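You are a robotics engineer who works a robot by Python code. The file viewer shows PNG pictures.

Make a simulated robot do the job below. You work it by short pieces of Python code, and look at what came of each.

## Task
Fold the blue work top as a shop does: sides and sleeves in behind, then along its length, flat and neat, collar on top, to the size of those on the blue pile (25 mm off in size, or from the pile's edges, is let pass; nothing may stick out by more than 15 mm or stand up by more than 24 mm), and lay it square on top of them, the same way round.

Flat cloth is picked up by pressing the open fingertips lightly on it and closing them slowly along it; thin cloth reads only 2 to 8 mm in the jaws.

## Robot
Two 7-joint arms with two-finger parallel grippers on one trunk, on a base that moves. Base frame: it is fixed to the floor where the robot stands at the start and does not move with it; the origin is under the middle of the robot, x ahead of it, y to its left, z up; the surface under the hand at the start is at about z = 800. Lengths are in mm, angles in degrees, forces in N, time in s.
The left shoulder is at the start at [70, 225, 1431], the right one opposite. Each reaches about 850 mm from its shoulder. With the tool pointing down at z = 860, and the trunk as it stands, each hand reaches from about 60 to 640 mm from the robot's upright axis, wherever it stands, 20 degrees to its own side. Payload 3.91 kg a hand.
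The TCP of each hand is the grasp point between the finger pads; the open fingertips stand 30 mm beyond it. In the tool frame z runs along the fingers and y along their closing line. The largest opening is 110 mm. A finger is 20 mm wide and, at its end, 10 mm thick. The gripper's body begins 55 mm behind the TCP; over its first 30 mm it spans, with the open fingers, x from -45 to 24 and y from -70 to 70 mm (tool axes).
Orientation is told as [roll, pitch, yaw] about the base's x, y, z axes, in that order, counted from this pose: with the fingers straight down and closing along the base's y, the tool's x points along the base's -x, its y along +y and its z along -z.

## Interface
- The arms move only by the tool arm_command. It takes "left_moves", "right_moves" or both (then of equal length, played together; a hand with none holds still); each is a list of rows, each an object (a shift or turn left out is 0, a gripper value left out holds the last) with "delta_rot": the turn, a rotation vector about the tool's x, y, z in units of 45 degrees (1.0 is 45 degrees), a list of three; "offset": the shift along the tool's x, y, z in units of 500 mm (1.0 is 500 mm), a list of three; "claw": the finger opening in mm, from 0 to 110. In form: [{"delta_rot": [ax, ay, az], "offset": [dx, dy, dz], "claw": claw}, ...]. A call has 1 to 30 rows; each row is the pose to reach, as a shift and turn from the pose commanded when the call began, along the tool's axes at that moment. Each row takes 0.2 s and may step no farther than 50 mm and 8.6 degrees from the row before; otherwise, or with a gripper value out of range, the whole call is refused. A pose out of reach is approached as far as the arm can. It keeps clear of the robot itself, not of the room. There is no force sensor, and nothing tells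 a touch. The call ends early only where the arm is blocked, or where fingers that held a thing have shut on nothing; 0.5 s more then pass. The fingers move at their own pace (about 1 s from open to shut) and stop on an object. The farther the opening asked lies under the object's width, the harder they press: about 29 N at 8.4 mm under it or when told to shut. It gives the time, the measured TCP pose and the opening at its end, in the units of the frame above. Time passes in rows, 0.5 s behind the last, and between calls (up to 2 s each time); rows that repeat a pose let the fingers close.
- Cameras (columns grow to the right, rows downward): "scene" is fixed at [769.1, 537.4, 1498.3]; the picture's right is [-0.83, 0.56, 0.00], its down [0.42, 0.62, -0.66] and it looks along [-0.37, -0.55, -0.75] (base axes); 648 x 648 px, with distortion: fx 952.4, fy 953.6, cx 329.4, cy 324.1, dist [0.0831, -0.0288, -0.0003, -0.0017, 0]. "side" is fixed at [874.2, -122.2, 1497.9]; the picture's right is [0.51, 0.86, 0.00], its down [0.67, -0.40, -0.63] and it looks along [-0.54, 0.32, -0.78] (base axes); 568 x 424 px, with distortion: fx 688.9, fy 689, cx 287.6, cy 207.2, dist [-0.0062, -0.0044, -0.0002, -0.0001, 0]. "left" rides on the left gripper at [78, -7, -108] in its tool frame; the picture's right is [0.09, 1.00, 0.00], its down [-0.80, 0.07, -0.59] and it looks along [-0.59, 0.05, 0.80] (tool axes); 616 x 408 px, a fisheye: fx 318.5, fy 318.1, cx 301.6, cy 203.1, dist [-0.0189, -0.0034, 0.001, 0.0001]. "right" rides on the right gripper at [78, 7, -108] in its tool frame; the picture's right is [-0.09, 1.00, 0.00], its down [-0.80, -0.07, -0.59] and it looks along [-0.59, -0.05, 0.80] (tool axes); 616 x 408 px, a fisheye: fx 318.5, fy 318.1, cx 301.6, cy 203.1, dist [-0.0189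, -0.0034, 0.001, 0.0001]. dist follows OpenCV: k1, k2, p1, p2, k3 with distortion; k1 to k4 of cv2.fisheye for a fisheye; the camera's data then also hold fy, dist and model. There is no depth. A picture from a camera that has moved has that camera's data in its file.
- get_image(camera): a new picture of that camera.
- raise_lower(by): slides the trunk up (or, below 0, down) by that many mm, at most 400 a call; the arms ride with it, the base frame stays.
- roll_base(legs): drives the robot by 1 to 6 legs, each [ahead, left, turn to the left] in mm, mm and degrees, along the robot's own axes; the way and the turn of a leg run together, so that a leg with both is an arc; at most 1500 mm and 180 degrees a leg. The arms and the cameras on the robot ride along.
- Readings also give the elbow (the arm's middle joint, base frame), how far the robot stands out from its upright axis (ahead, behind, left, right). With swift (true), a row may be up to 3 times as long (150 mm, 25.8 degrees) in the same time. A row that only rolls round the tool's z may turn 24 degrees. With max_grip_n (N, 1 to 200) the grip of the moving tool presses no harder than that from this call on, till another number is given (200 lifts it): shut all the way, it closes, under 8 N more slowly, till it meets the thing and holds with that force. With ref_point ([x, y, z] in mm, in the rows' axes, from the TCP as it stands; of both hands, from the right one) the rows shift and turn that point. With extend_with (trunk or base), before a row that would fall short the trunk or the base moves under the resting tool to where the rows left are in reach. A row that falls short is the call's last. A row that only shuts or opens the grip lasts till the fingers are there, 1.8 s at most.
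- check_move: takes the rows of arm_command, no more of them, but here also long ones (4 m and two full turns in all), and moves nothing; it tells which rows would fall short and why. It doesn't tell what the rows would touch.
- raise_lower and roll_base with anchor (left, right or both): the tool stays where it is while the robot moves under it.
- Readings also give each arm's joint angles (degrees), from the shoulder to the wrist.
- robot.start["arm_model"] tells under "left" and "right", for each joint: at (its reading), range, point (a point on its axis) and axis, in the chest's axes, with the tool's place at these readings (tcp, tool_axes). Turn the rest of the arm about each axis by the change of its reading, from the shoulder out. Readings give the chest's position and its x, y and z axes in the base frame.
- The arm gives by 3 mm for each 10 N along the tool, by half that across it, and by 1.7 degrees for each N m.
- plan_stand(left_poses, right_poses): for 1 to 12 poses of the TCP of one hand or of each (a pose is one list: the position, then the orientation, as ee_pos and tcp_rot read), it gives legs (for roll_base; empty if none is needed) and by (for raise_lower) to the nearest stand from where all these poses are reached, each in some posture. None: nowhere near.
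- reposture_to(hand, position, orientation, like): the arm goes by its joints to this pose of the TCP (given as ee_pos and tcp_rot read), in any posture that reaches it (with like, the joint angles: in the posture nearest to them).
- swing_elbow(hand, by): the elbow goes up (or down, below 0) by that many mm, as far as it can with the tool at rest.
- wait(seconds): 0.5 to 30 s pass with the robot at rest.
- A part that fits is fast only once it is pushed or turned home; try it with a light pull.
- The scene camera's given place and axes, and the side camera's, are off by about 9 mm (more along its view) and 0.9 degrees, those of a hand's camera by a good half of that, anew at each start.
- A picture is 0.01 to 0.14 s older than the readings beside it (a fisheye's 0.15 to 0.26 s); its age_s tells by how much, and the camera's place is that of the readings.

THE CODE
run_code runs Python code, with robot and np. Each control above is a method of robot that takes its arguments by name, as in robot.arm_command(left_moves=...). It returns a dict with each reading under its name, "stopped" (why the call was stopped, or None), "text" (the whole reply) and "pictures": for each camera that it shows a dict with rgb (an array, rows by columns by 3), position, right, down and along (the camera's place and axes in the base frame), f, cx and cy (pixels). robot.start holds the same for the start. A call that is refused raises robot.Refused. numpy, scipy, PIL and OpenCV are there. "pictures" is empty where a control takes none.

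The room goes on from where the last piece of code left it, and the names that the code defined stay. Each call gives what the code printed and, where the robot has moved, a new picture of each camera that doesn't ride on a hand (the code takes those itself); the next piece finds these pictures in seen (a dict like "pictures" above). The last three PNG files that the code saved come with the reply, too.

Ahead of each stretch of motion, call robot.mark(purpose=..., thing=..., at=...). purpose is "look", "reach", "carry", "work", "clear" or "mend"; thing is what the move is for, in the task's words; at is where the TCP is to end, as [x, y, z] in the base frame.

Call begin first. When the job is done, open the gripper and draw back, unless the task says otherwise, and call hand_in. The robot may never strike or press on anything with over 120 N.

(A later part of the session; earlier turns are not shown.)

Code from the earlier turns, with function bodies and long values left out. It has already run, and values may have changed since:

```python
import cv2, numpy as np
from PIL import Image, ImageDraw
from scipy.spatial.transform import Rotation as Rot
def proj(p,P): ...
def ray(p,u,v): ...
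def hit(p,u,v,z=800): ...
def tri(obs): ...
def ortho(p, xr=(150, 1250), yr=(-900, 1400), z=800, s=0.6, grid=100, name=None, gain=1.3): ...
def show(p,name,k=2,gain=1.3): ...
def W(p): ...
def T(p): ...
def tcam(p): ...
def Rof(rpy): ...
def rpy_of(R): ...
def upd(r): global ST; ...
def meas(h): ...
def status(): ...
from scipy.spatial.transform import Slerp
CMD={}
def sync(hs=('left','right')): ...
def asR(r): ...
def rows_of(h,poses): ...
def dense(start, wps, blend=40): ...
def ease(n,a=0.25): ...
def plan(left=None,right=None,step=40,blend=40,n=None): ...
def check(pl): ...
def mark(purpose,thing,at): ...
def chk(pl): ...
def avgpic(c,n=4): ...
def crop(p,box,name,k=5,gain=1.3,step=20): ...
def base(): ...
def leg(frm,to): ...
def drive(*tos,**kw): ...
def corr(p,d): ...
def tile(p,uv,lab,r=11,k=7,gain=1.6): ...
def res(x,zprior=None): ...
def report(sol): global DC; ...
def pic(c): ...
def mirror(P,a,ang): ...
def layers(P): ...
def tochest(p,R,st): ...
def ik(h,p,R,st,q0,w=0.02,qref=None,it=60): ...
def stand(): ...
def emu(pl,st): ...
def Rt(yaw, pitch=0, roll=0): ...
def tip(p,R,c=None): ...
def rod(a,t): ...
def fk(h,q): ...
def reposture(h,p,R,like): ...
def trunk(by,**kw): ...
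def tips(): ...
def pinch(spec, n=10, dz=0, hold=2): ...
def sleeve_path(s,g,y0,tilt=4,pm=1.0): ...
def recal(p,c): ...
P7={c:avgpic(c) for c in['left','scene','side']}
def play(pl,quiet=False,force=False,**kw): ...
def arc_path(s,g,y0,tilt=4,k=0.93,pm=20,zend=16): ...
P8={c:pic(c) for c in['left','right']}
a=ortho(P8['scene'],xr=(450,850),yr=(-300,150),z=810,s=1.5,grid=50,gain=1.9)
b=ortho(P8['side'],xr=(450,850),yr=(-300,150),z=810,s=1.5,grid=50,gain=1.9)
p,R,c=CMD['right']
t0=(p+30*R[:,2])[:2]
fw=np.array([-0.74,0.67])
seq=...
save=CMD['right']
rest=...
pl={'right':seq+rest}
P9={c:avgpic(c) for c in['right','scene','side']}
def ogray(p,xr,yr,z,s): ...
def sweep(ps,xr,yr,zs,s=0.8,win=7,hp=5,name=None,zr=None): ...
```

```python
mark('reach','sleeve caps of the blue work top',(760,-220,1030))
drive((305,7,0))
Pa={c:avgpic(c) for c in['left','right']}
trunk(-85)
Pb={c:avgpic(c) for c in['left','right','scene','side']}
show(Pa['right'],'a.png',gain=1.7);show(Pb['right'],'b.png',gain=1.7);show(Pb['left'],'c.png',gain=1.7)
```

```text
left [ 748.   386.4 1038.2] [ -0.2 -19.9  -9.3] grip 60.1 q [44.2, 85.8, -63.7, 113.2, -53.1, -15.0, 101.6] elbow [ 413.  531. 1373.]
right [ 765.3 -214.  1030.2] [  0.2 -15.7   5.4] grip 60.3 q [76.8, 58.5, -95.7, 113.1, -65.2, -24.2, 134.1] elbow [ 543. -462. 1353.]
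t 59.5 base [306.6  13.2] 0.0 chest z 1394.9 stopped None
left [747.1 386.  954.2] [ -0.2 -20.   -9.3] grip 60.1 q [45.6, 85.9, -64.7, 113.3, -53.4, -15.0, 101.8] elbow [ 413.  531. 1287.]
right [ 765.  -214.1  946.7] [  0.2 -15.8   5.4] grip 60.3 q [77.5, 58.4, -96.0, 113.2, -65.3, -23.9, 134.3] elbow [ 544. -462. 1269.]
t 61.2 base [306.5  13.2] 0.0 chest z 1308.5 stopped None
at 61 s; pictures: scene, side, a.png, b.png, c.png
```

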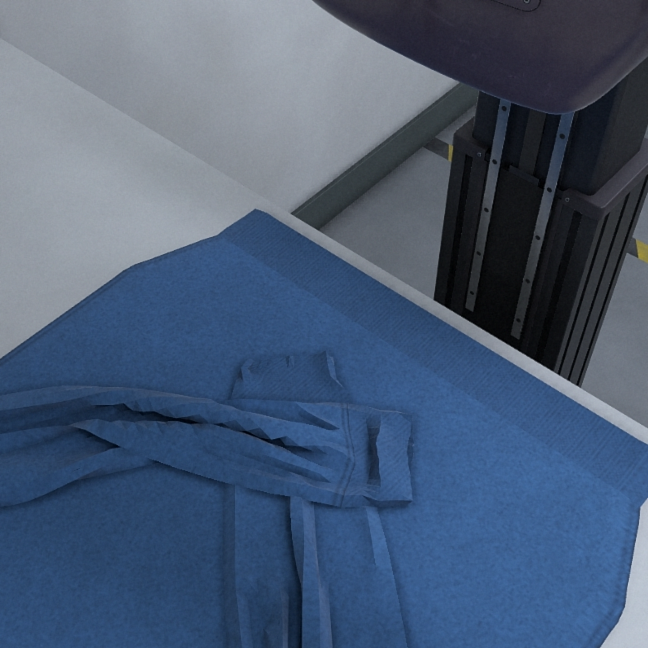

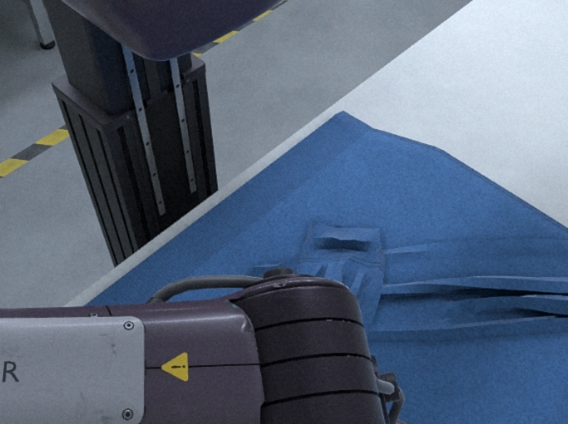

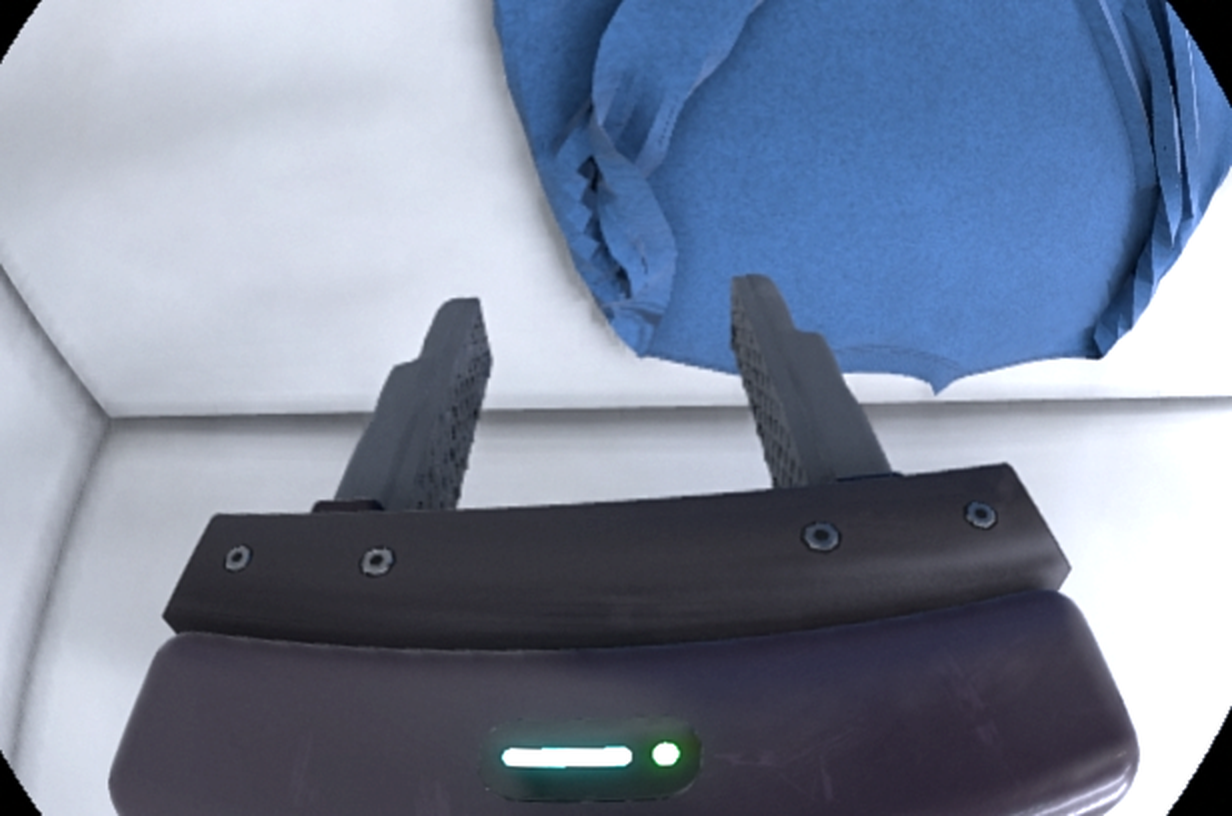

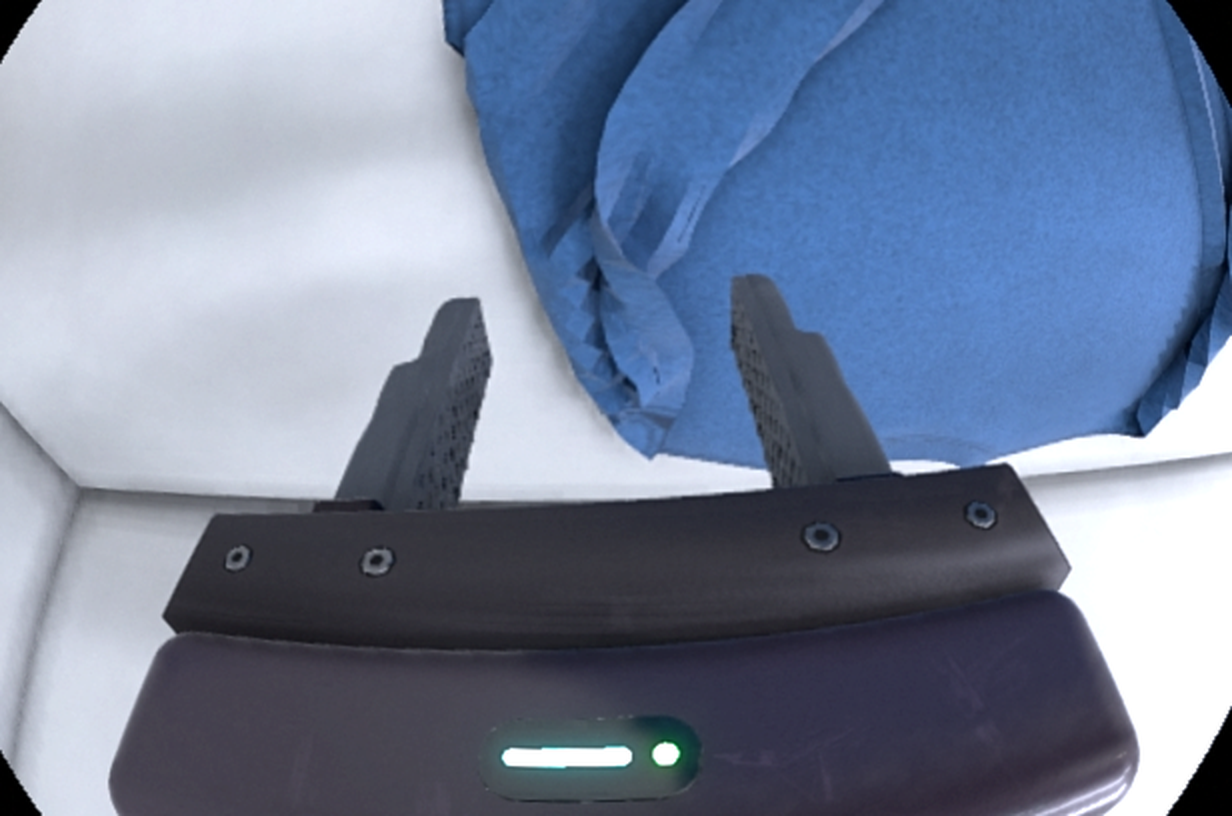

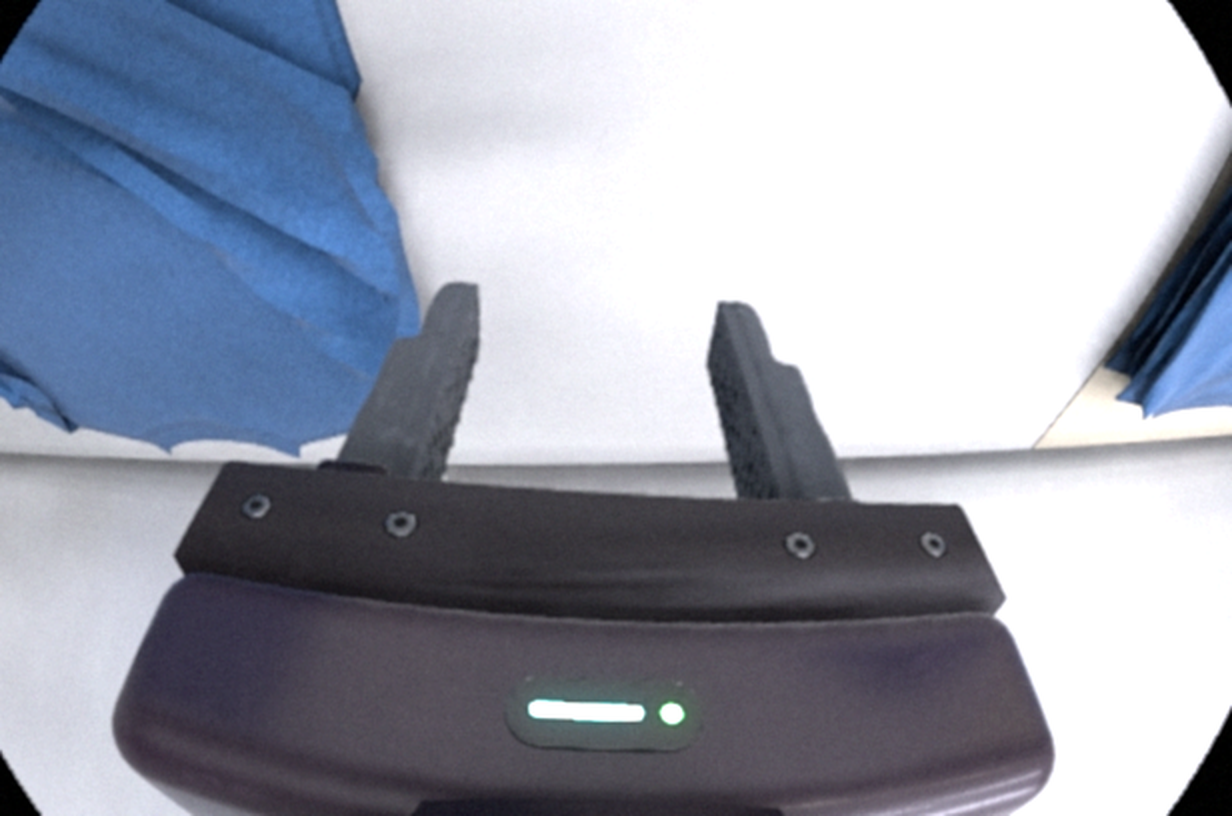

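```python
Z,Q=sweep([P9['right'],Pa['right'],Pb['right']],(680,1040),(-300,-20),np.arange(796,850,1.0),win=5,hp=6,s=1.0,name='t1.png')
Z2,Q2=sweep([P9['left'],Pa['left'],Pb['left'],P7['left']],(680,1040),(20,320),np.arange(796,850,1.0),win=6,hp=8,s=1.0,name='t2.png')
Image.fromarray(np.hstack([np.array(Image.open('t2.png')),np.array(Image.open('t1.png'))])).save('a.png')
a=ortho(Pa['left'],xr=(680,1060),yr=(30,330),z=815,s=2.2,grid=50,gain=1.9);b=ortho(Pa['right'],xr=(680,1060),yr=(-310,-10),z=815,s=2.2,grid=50,gain=1.9)
Image.fromarray(np.hstack([a,b])).save('b.png')
crop(Pb['right'],(210,0,450,240),'c.png',k=4.5,gain=2.2)
```

```text
at 61 s; pictures: a.png, b.png, c.png
```

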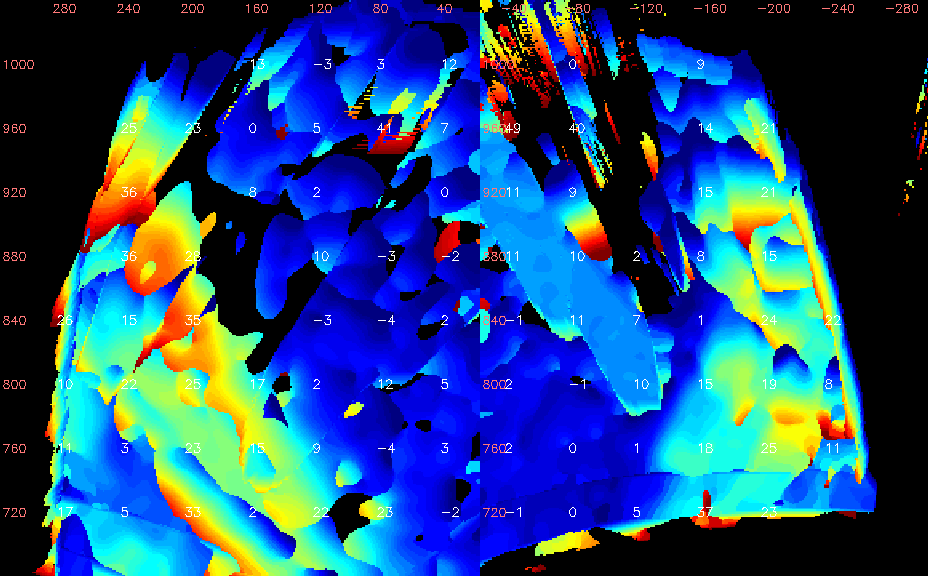

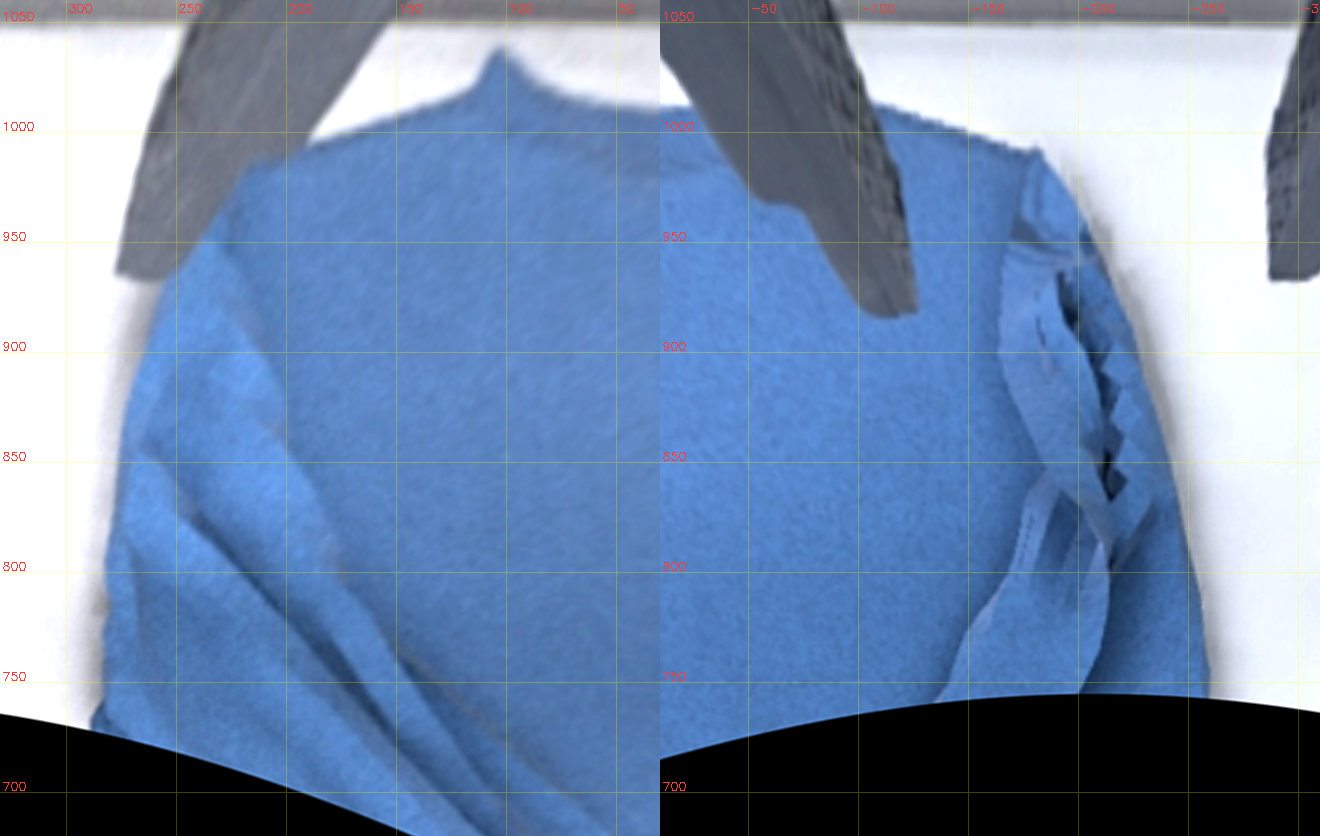

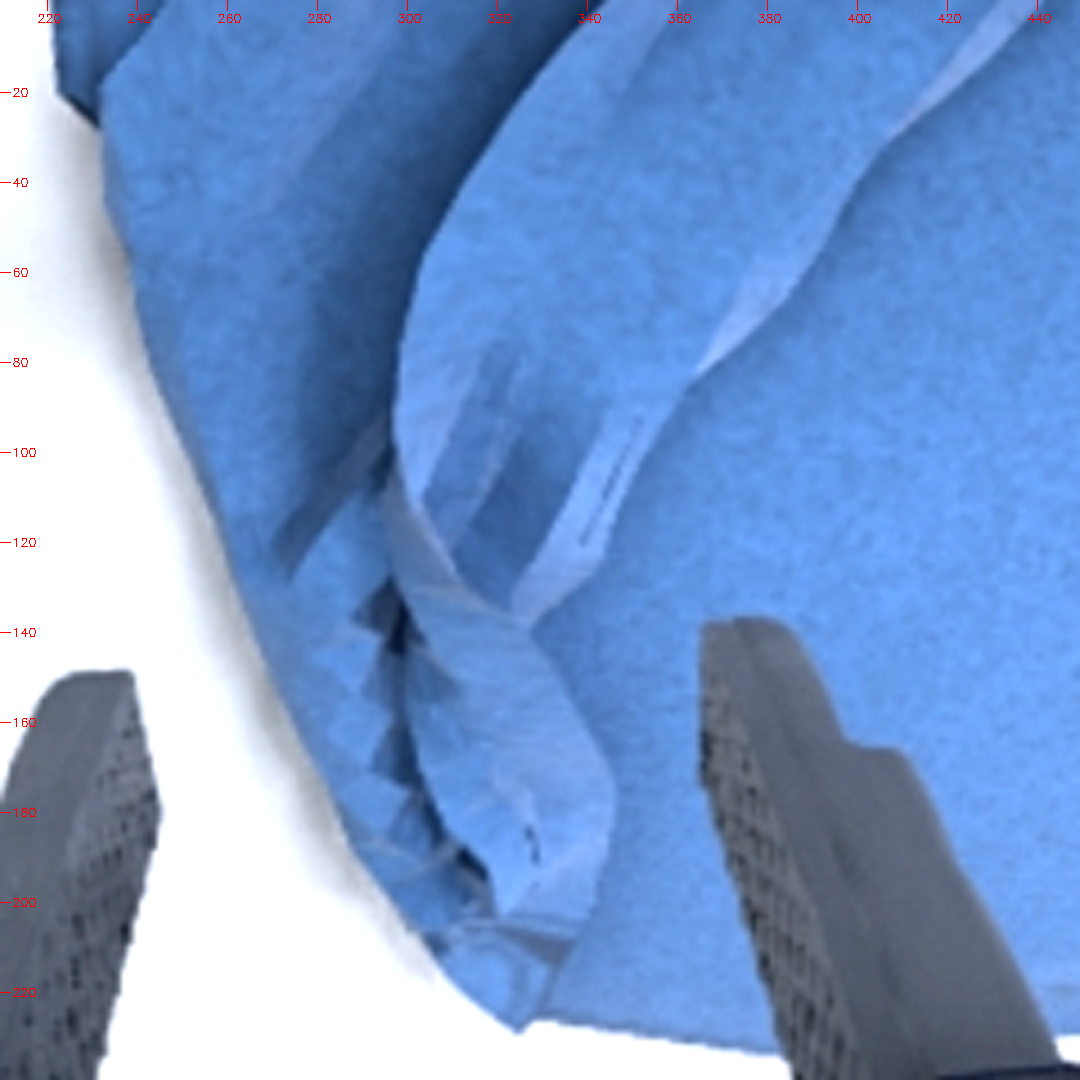

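```python
def chain(h,*segs):
    # segs: ('go',waypoints,step) or ('rows',list)
    save=CMD[h];out=[]
    for sg in segs:
        rows=plan(**{h:sg[1]},step=sg[2],blend=sg[3] if len(sg)>3 else 25)[h] if sg[0]=='go' else sg[1]
        out.append(rows);CMD[h]=list(rows[-1])
    CMD[h]=save;return out
def resample(h0,rows,n):
    if len(rows)==n: return rows
    R_=[h0]+rows;t=np.linspace(0,len(rows),n+1)[1:];sl=Slerp(np.arange(len(R_)),Rot.from_matrix(np.array([r[1] for r in R_])))
    return [(np.array([np.interp(x,np.arange(len(R_)),[r[0][k] for r in R_]) for k in range(3)]),sl(x).as_matrix(),float(np.interp(x,np.arange(len(R_)),[r[2] for r in R_]))) for x in t]
def together(**ch):
    out={h:[] for h in ch};k=len(next(iter(ch.values())))
    for i in range(k):
        n=max(len(c[i]) for c in ch.values())
        for h,c in ch.items(): out[h]+=resample(out[h][-1] if out[h] else tuple(CMD[h]),c[i],n)
    return out
def stroke(a,b,R,cl,z0=809,z1=None,step=15,up=45):
    a=np.array(a,float);b=np.array(b,float);L=np.linalg.norm(b-a);d=(b-a)/L;n=int(np.ceil(L/step));z1=z1 or z0
    lowest=10*abs(R[2,0])+ (cl/2+10)*abs(R[2,1])
    go=('go',[tip((*(a-d*6),z0+up+10),R,cl),tip((*a,z0+lowest+1),R,cl)],40,15)
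    rows=[tip((*(a+d*L*i/n),z0+(z1-z0)*i/n+lowest),R,cl) for i in range(1,n+1)]
    rows+=[tip((*(b+d*8),z1+10),R,cl),tip((*(b+d*10),z1+32),R,cl)]
    return go,('rows',rows)
sync()
cr=chain('right',*stroke((765,-228),(880,-88),Rt(50,-8),44,808.5,807.5),('go',[((800,-170,960),Rt(25,-12),44),((740,-210,1010),Rt(10,-12),60)],42))
cl=chain('left',*stroke((785,252),(900,118),Rt(-50,-8),44,808.5,807.5),('go',[((800,190,960),Rt(-25,-12),44),((740,230,1010),Rt(-10,-12),60)],42))
pl=together(left=cl,right=cr);print(len(pl['left']),chk(pl))
```

```text
33 every row is in reach
at 61 s; pictures: scene, side
```

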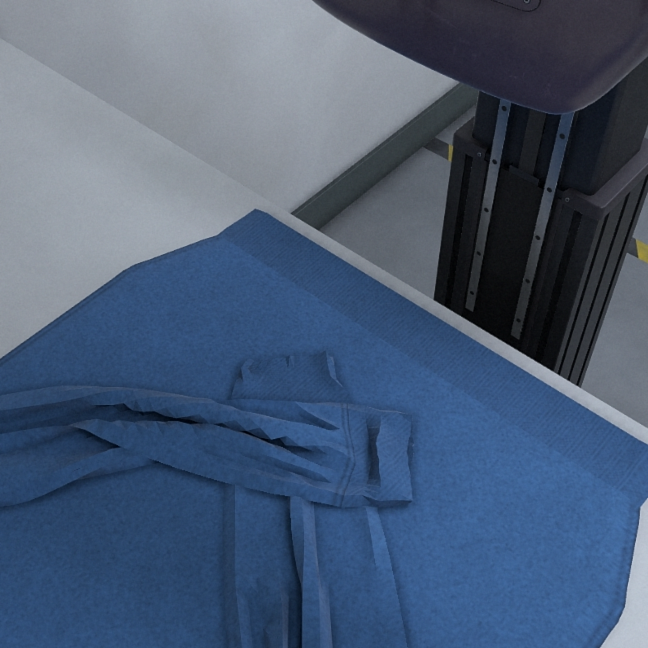

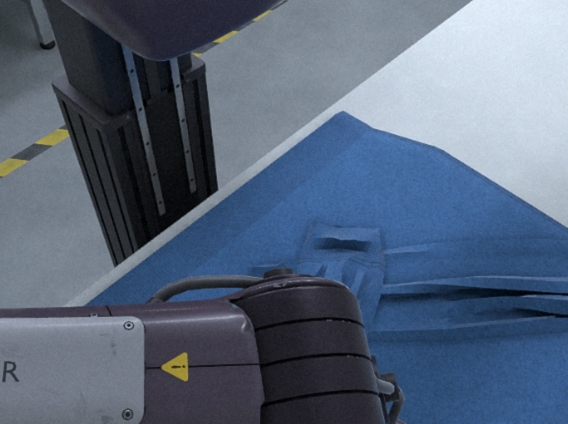

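```python
def run_split(pl,k,**kw):
    # play the first k rows, take the measured pose as the truth (free air), play the rest
    play({h:v[:k] for h,v in pl.items()},quiet=True)
    print({h:np.round(meas(h)[0]-CMD[h][0],1) for h in pl});sync(list(pl))
    return play({h:v[k:] for h,v in pl.items()},**kw)
k=max(len(cl[0]),len(cr[0]))-2
mark('mend','sleeves of the blue work top',(880,-88,838))
run_split(pl,k)
Pc={c:avgpic(c) for c in['left','right']}
a=ortho(Pc['left'],xr=(640,1060),yr=(0,330),z=810,s=2,grid=50,gain=1.9);b=ortho(Pc['right'],xr=(640,1060),yr=(-310,20),z=810,s=2,grid=50,gain=1.9)
Image.fromarray(np.hstack([a,b])).save('a.png');show(Pc['right'],'b.png',gain=1.7);show(Pc['left'],'c.png',gain=1.7)
```

```text
{'left': array([ 0.6,  0.7, -1.9]), 'right': array([ 0.7, -0.7, -0.8])}
left [ 738.3  230.1 1011.5] [ -0.2 -12.3 -10.2] grip 59.8 q [86.1, 61.7, -93.3, 121.7, -76.9, -14.5, 138.5] elbow [ 537.  487. 1298.]
right [ 738.6 -209.  1010.1] [  0.3 -12.   10.3] grip 60.3 q [88.8, 60.2, -96.7, 121.1, -75.5, -13.6, 138.9] elbow [ 541. -467. 1304.]
t 70.0 base [306.5  13.2] 0.0 chest z 1310.0 stopped None
at 70 s; pictures: scene, side, a.png, b.png, c.png
```

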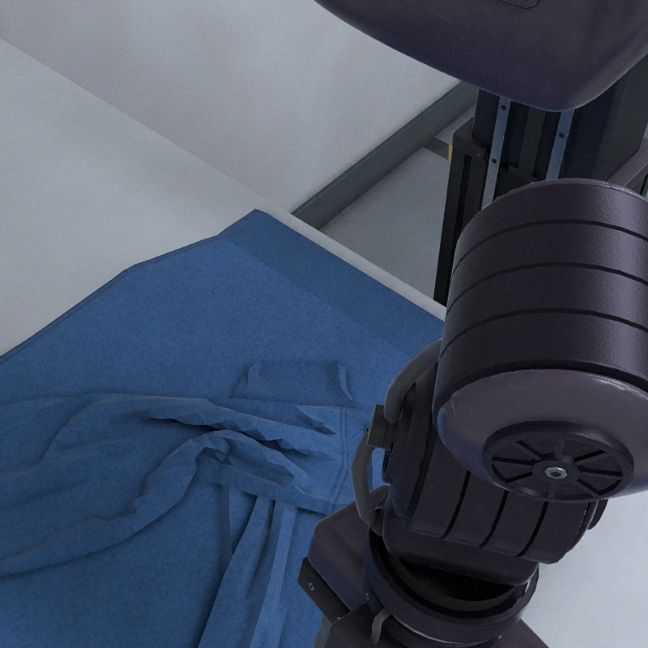

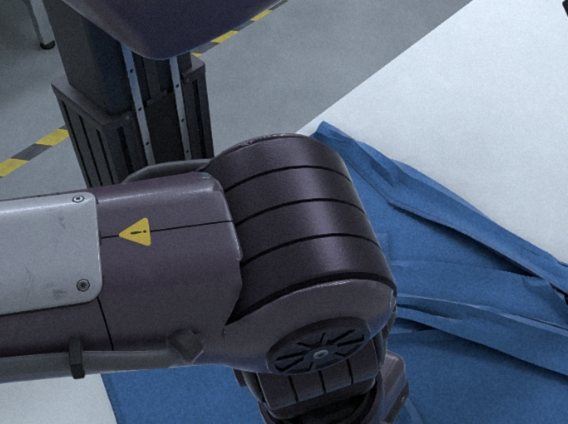

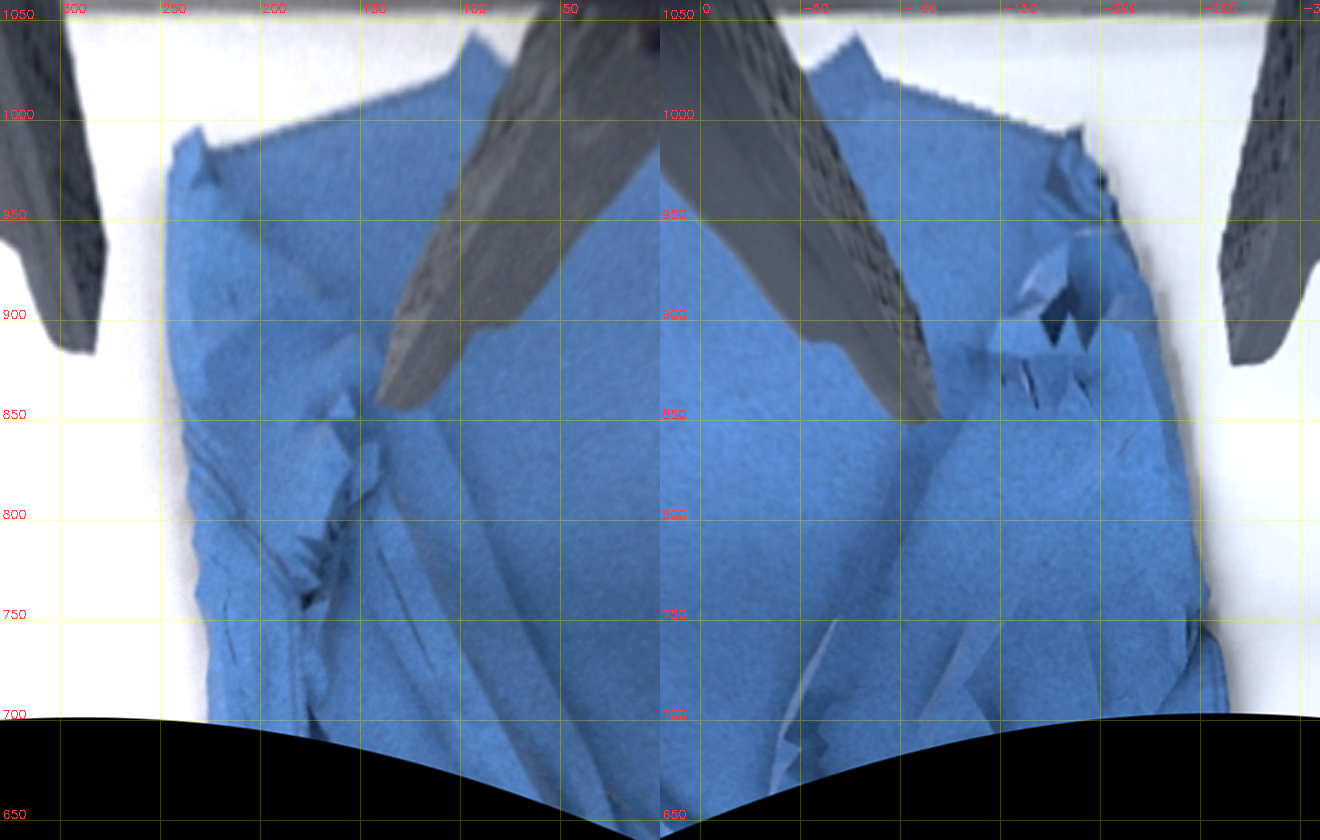

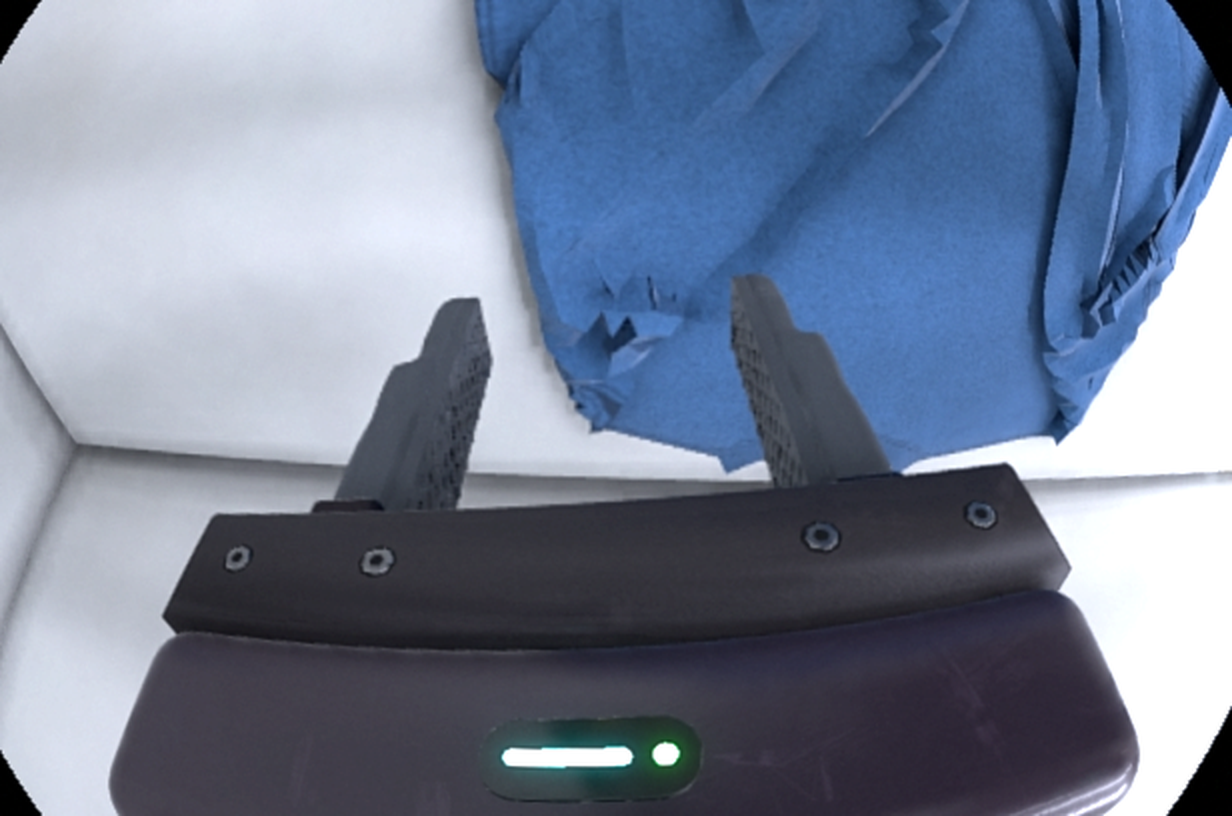

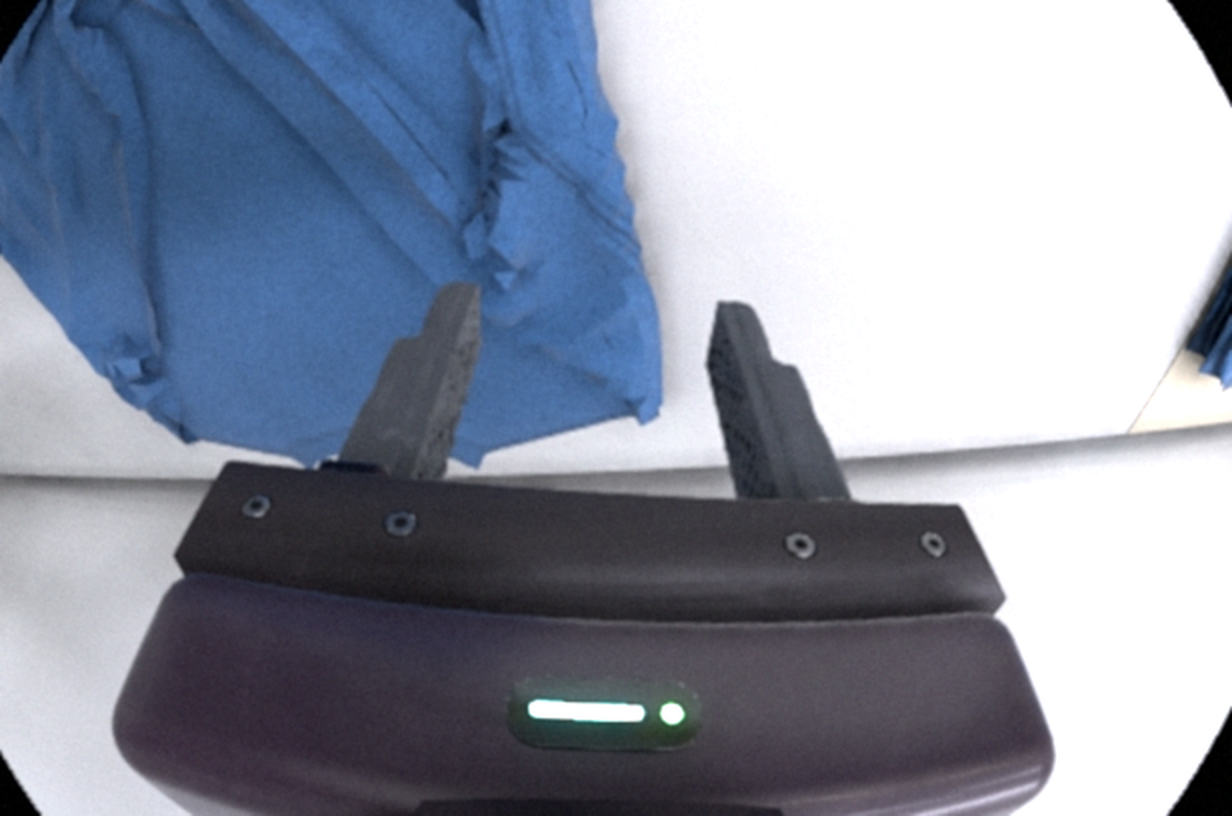

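```python
pl=plan(left=[((620,430,1010),Rt(-25,-5),60)],right=[((640,-400,1000),Rt(20,-5),60)],step=42)
print(chk(pl))
mark('look','left side of the blue work top',(620,430,1010))
play(pl)
Pd={c:avgpic(c) for c in['left','right','scene','side']}
a=ortho(Pd['scene'],xr=(320,830),yr=(-300,330),z=808,s=1.1,grid=50,gain=1.9);b=ortho(Pd['side'],xr=(320,830),yr=(-300,330),z=808,s=1.1,grid=50,gain=1.7)
Image.fromarray(np.hstack([a,b])).save('a.png')
Z,Q=sweep([Pd['scene'],Pd['side']],(340,830),(-280,300),np.arange(796,845,1.0),name='b.png',win=5)
show(Pd['left'],'c.png',gain=1.7)
```

```text
every row is in reach
left [ 620.3  430.8 1010.4] [ -0.2  -5.  -25. ] grip 59.8 q [85.3, 103.4, -93.5, 124.6, -77.5, -3.2, 85.8] elbow [ 328.  530. 1313.]
right [ 639.1 -399.6 1000. ] [ 0.2 -5.  20.1] grip 60.3 q [85.1, 97.6, -95.2, 122.6, -76.0, -5.1, 93.8] elbow [ 354. -516. 1310.]
t 71.9 base [306.5  13.2] 0.0 chest z 1309.6 stopped None
at 72 s; pictures: scene, side, a.png, b.png, c.png
```

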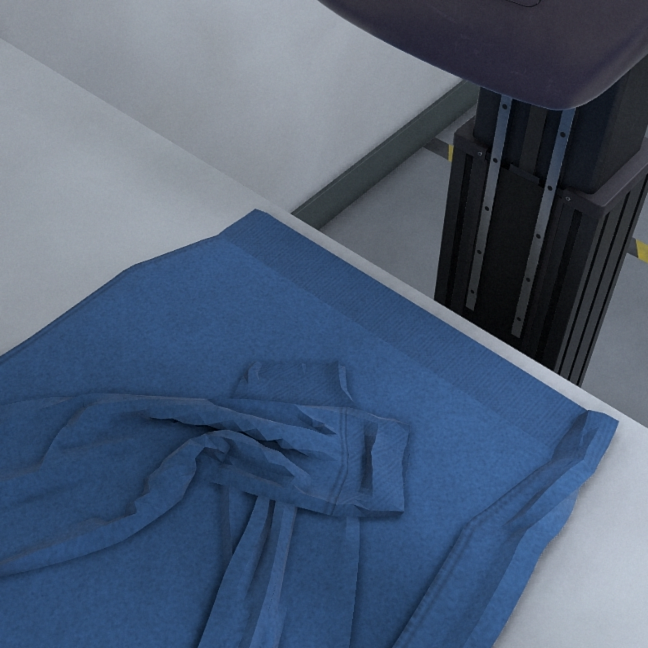

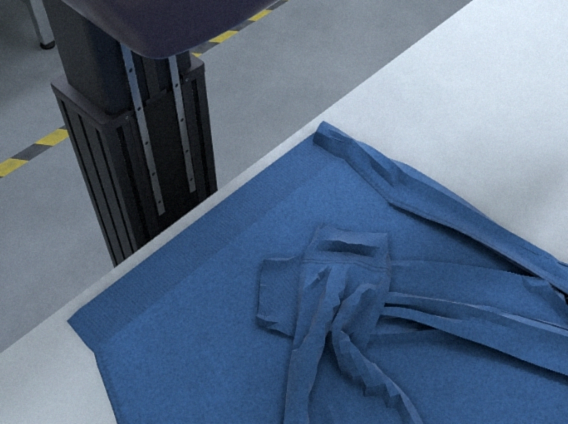

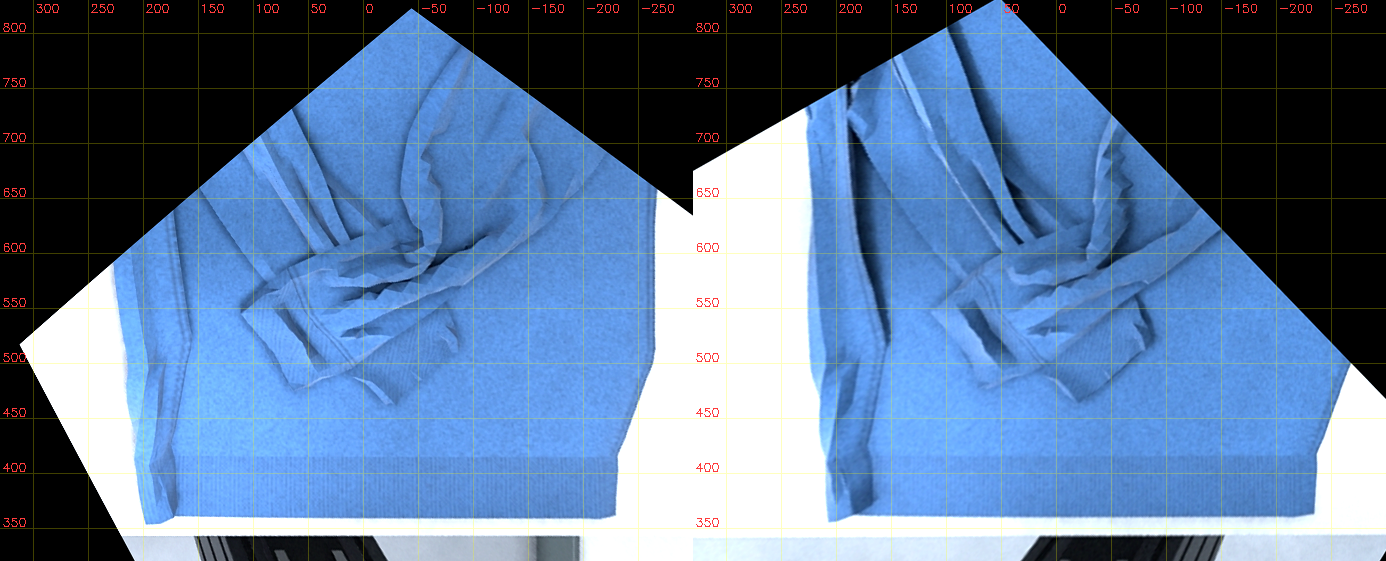

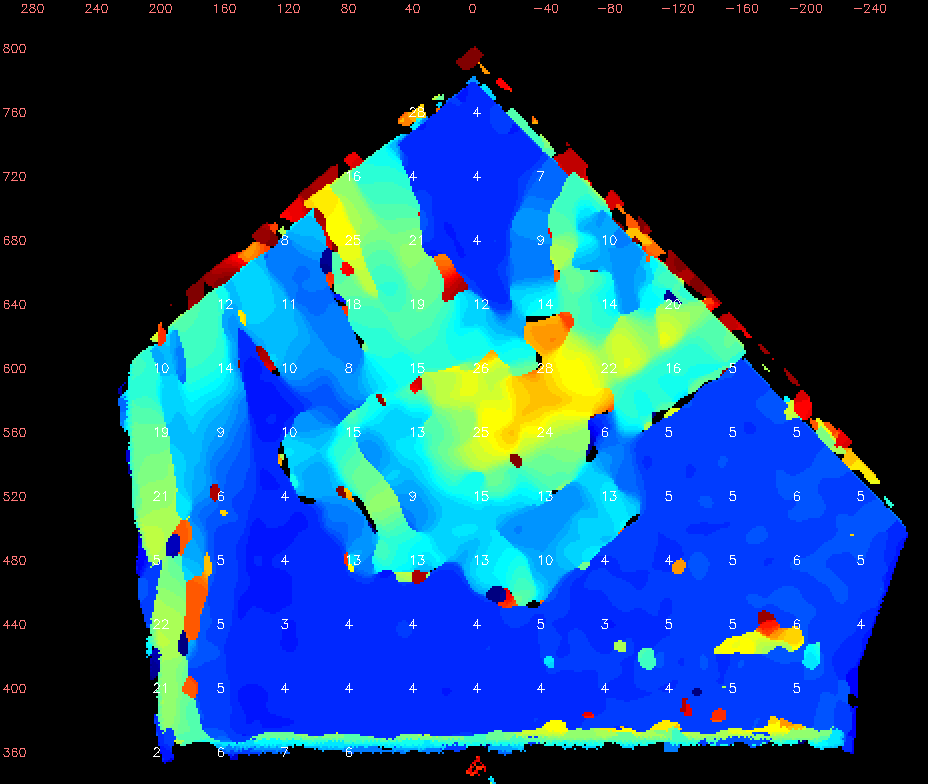

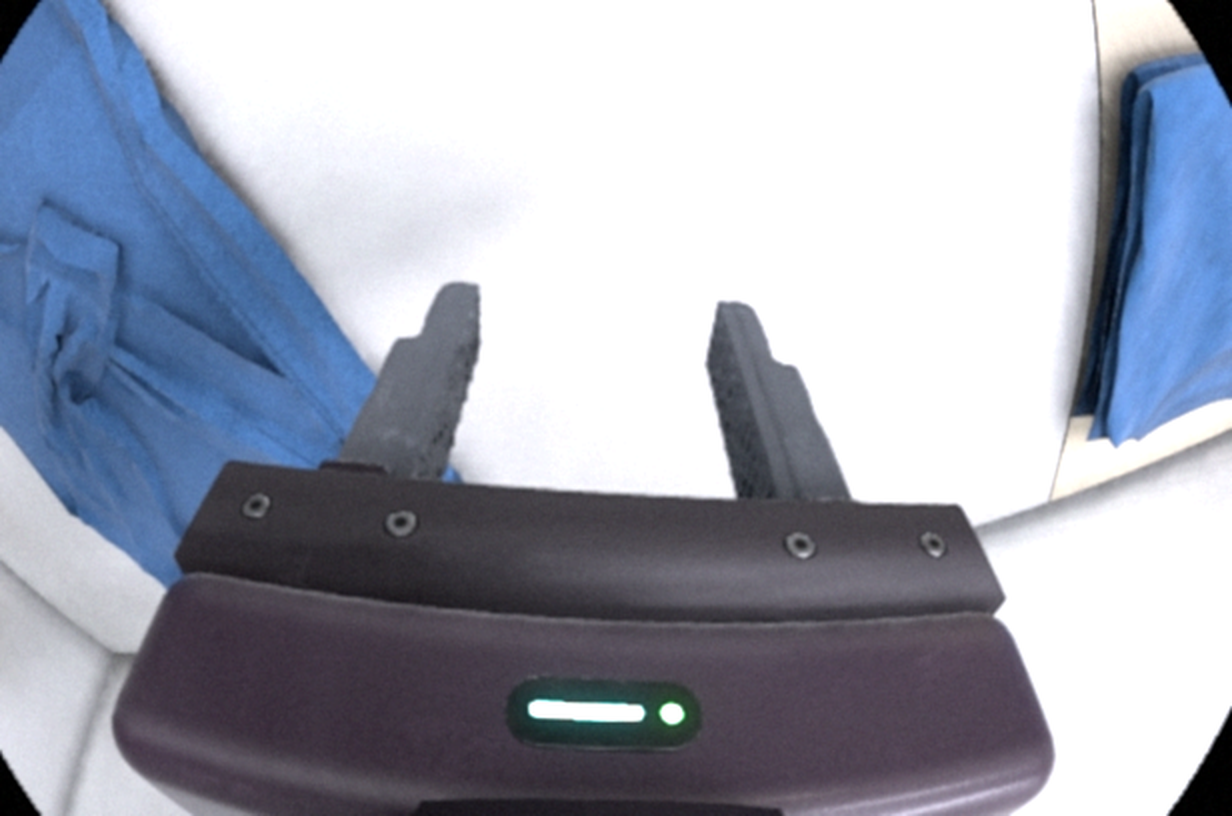

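```python
crop(Pd['scene'],(0,340,440,648),'a.png',k=3.1,gain=2.0)
crop(Pd['side'],(240,190,568,424),'b.png',k=4.1,gain=1.9)
crop(Pc['right'],(330,0,616,230),'c.png',k=4.5,gain=2.0)
```

```text
at 72 s; pictures: a.png, b.png, c.png
```

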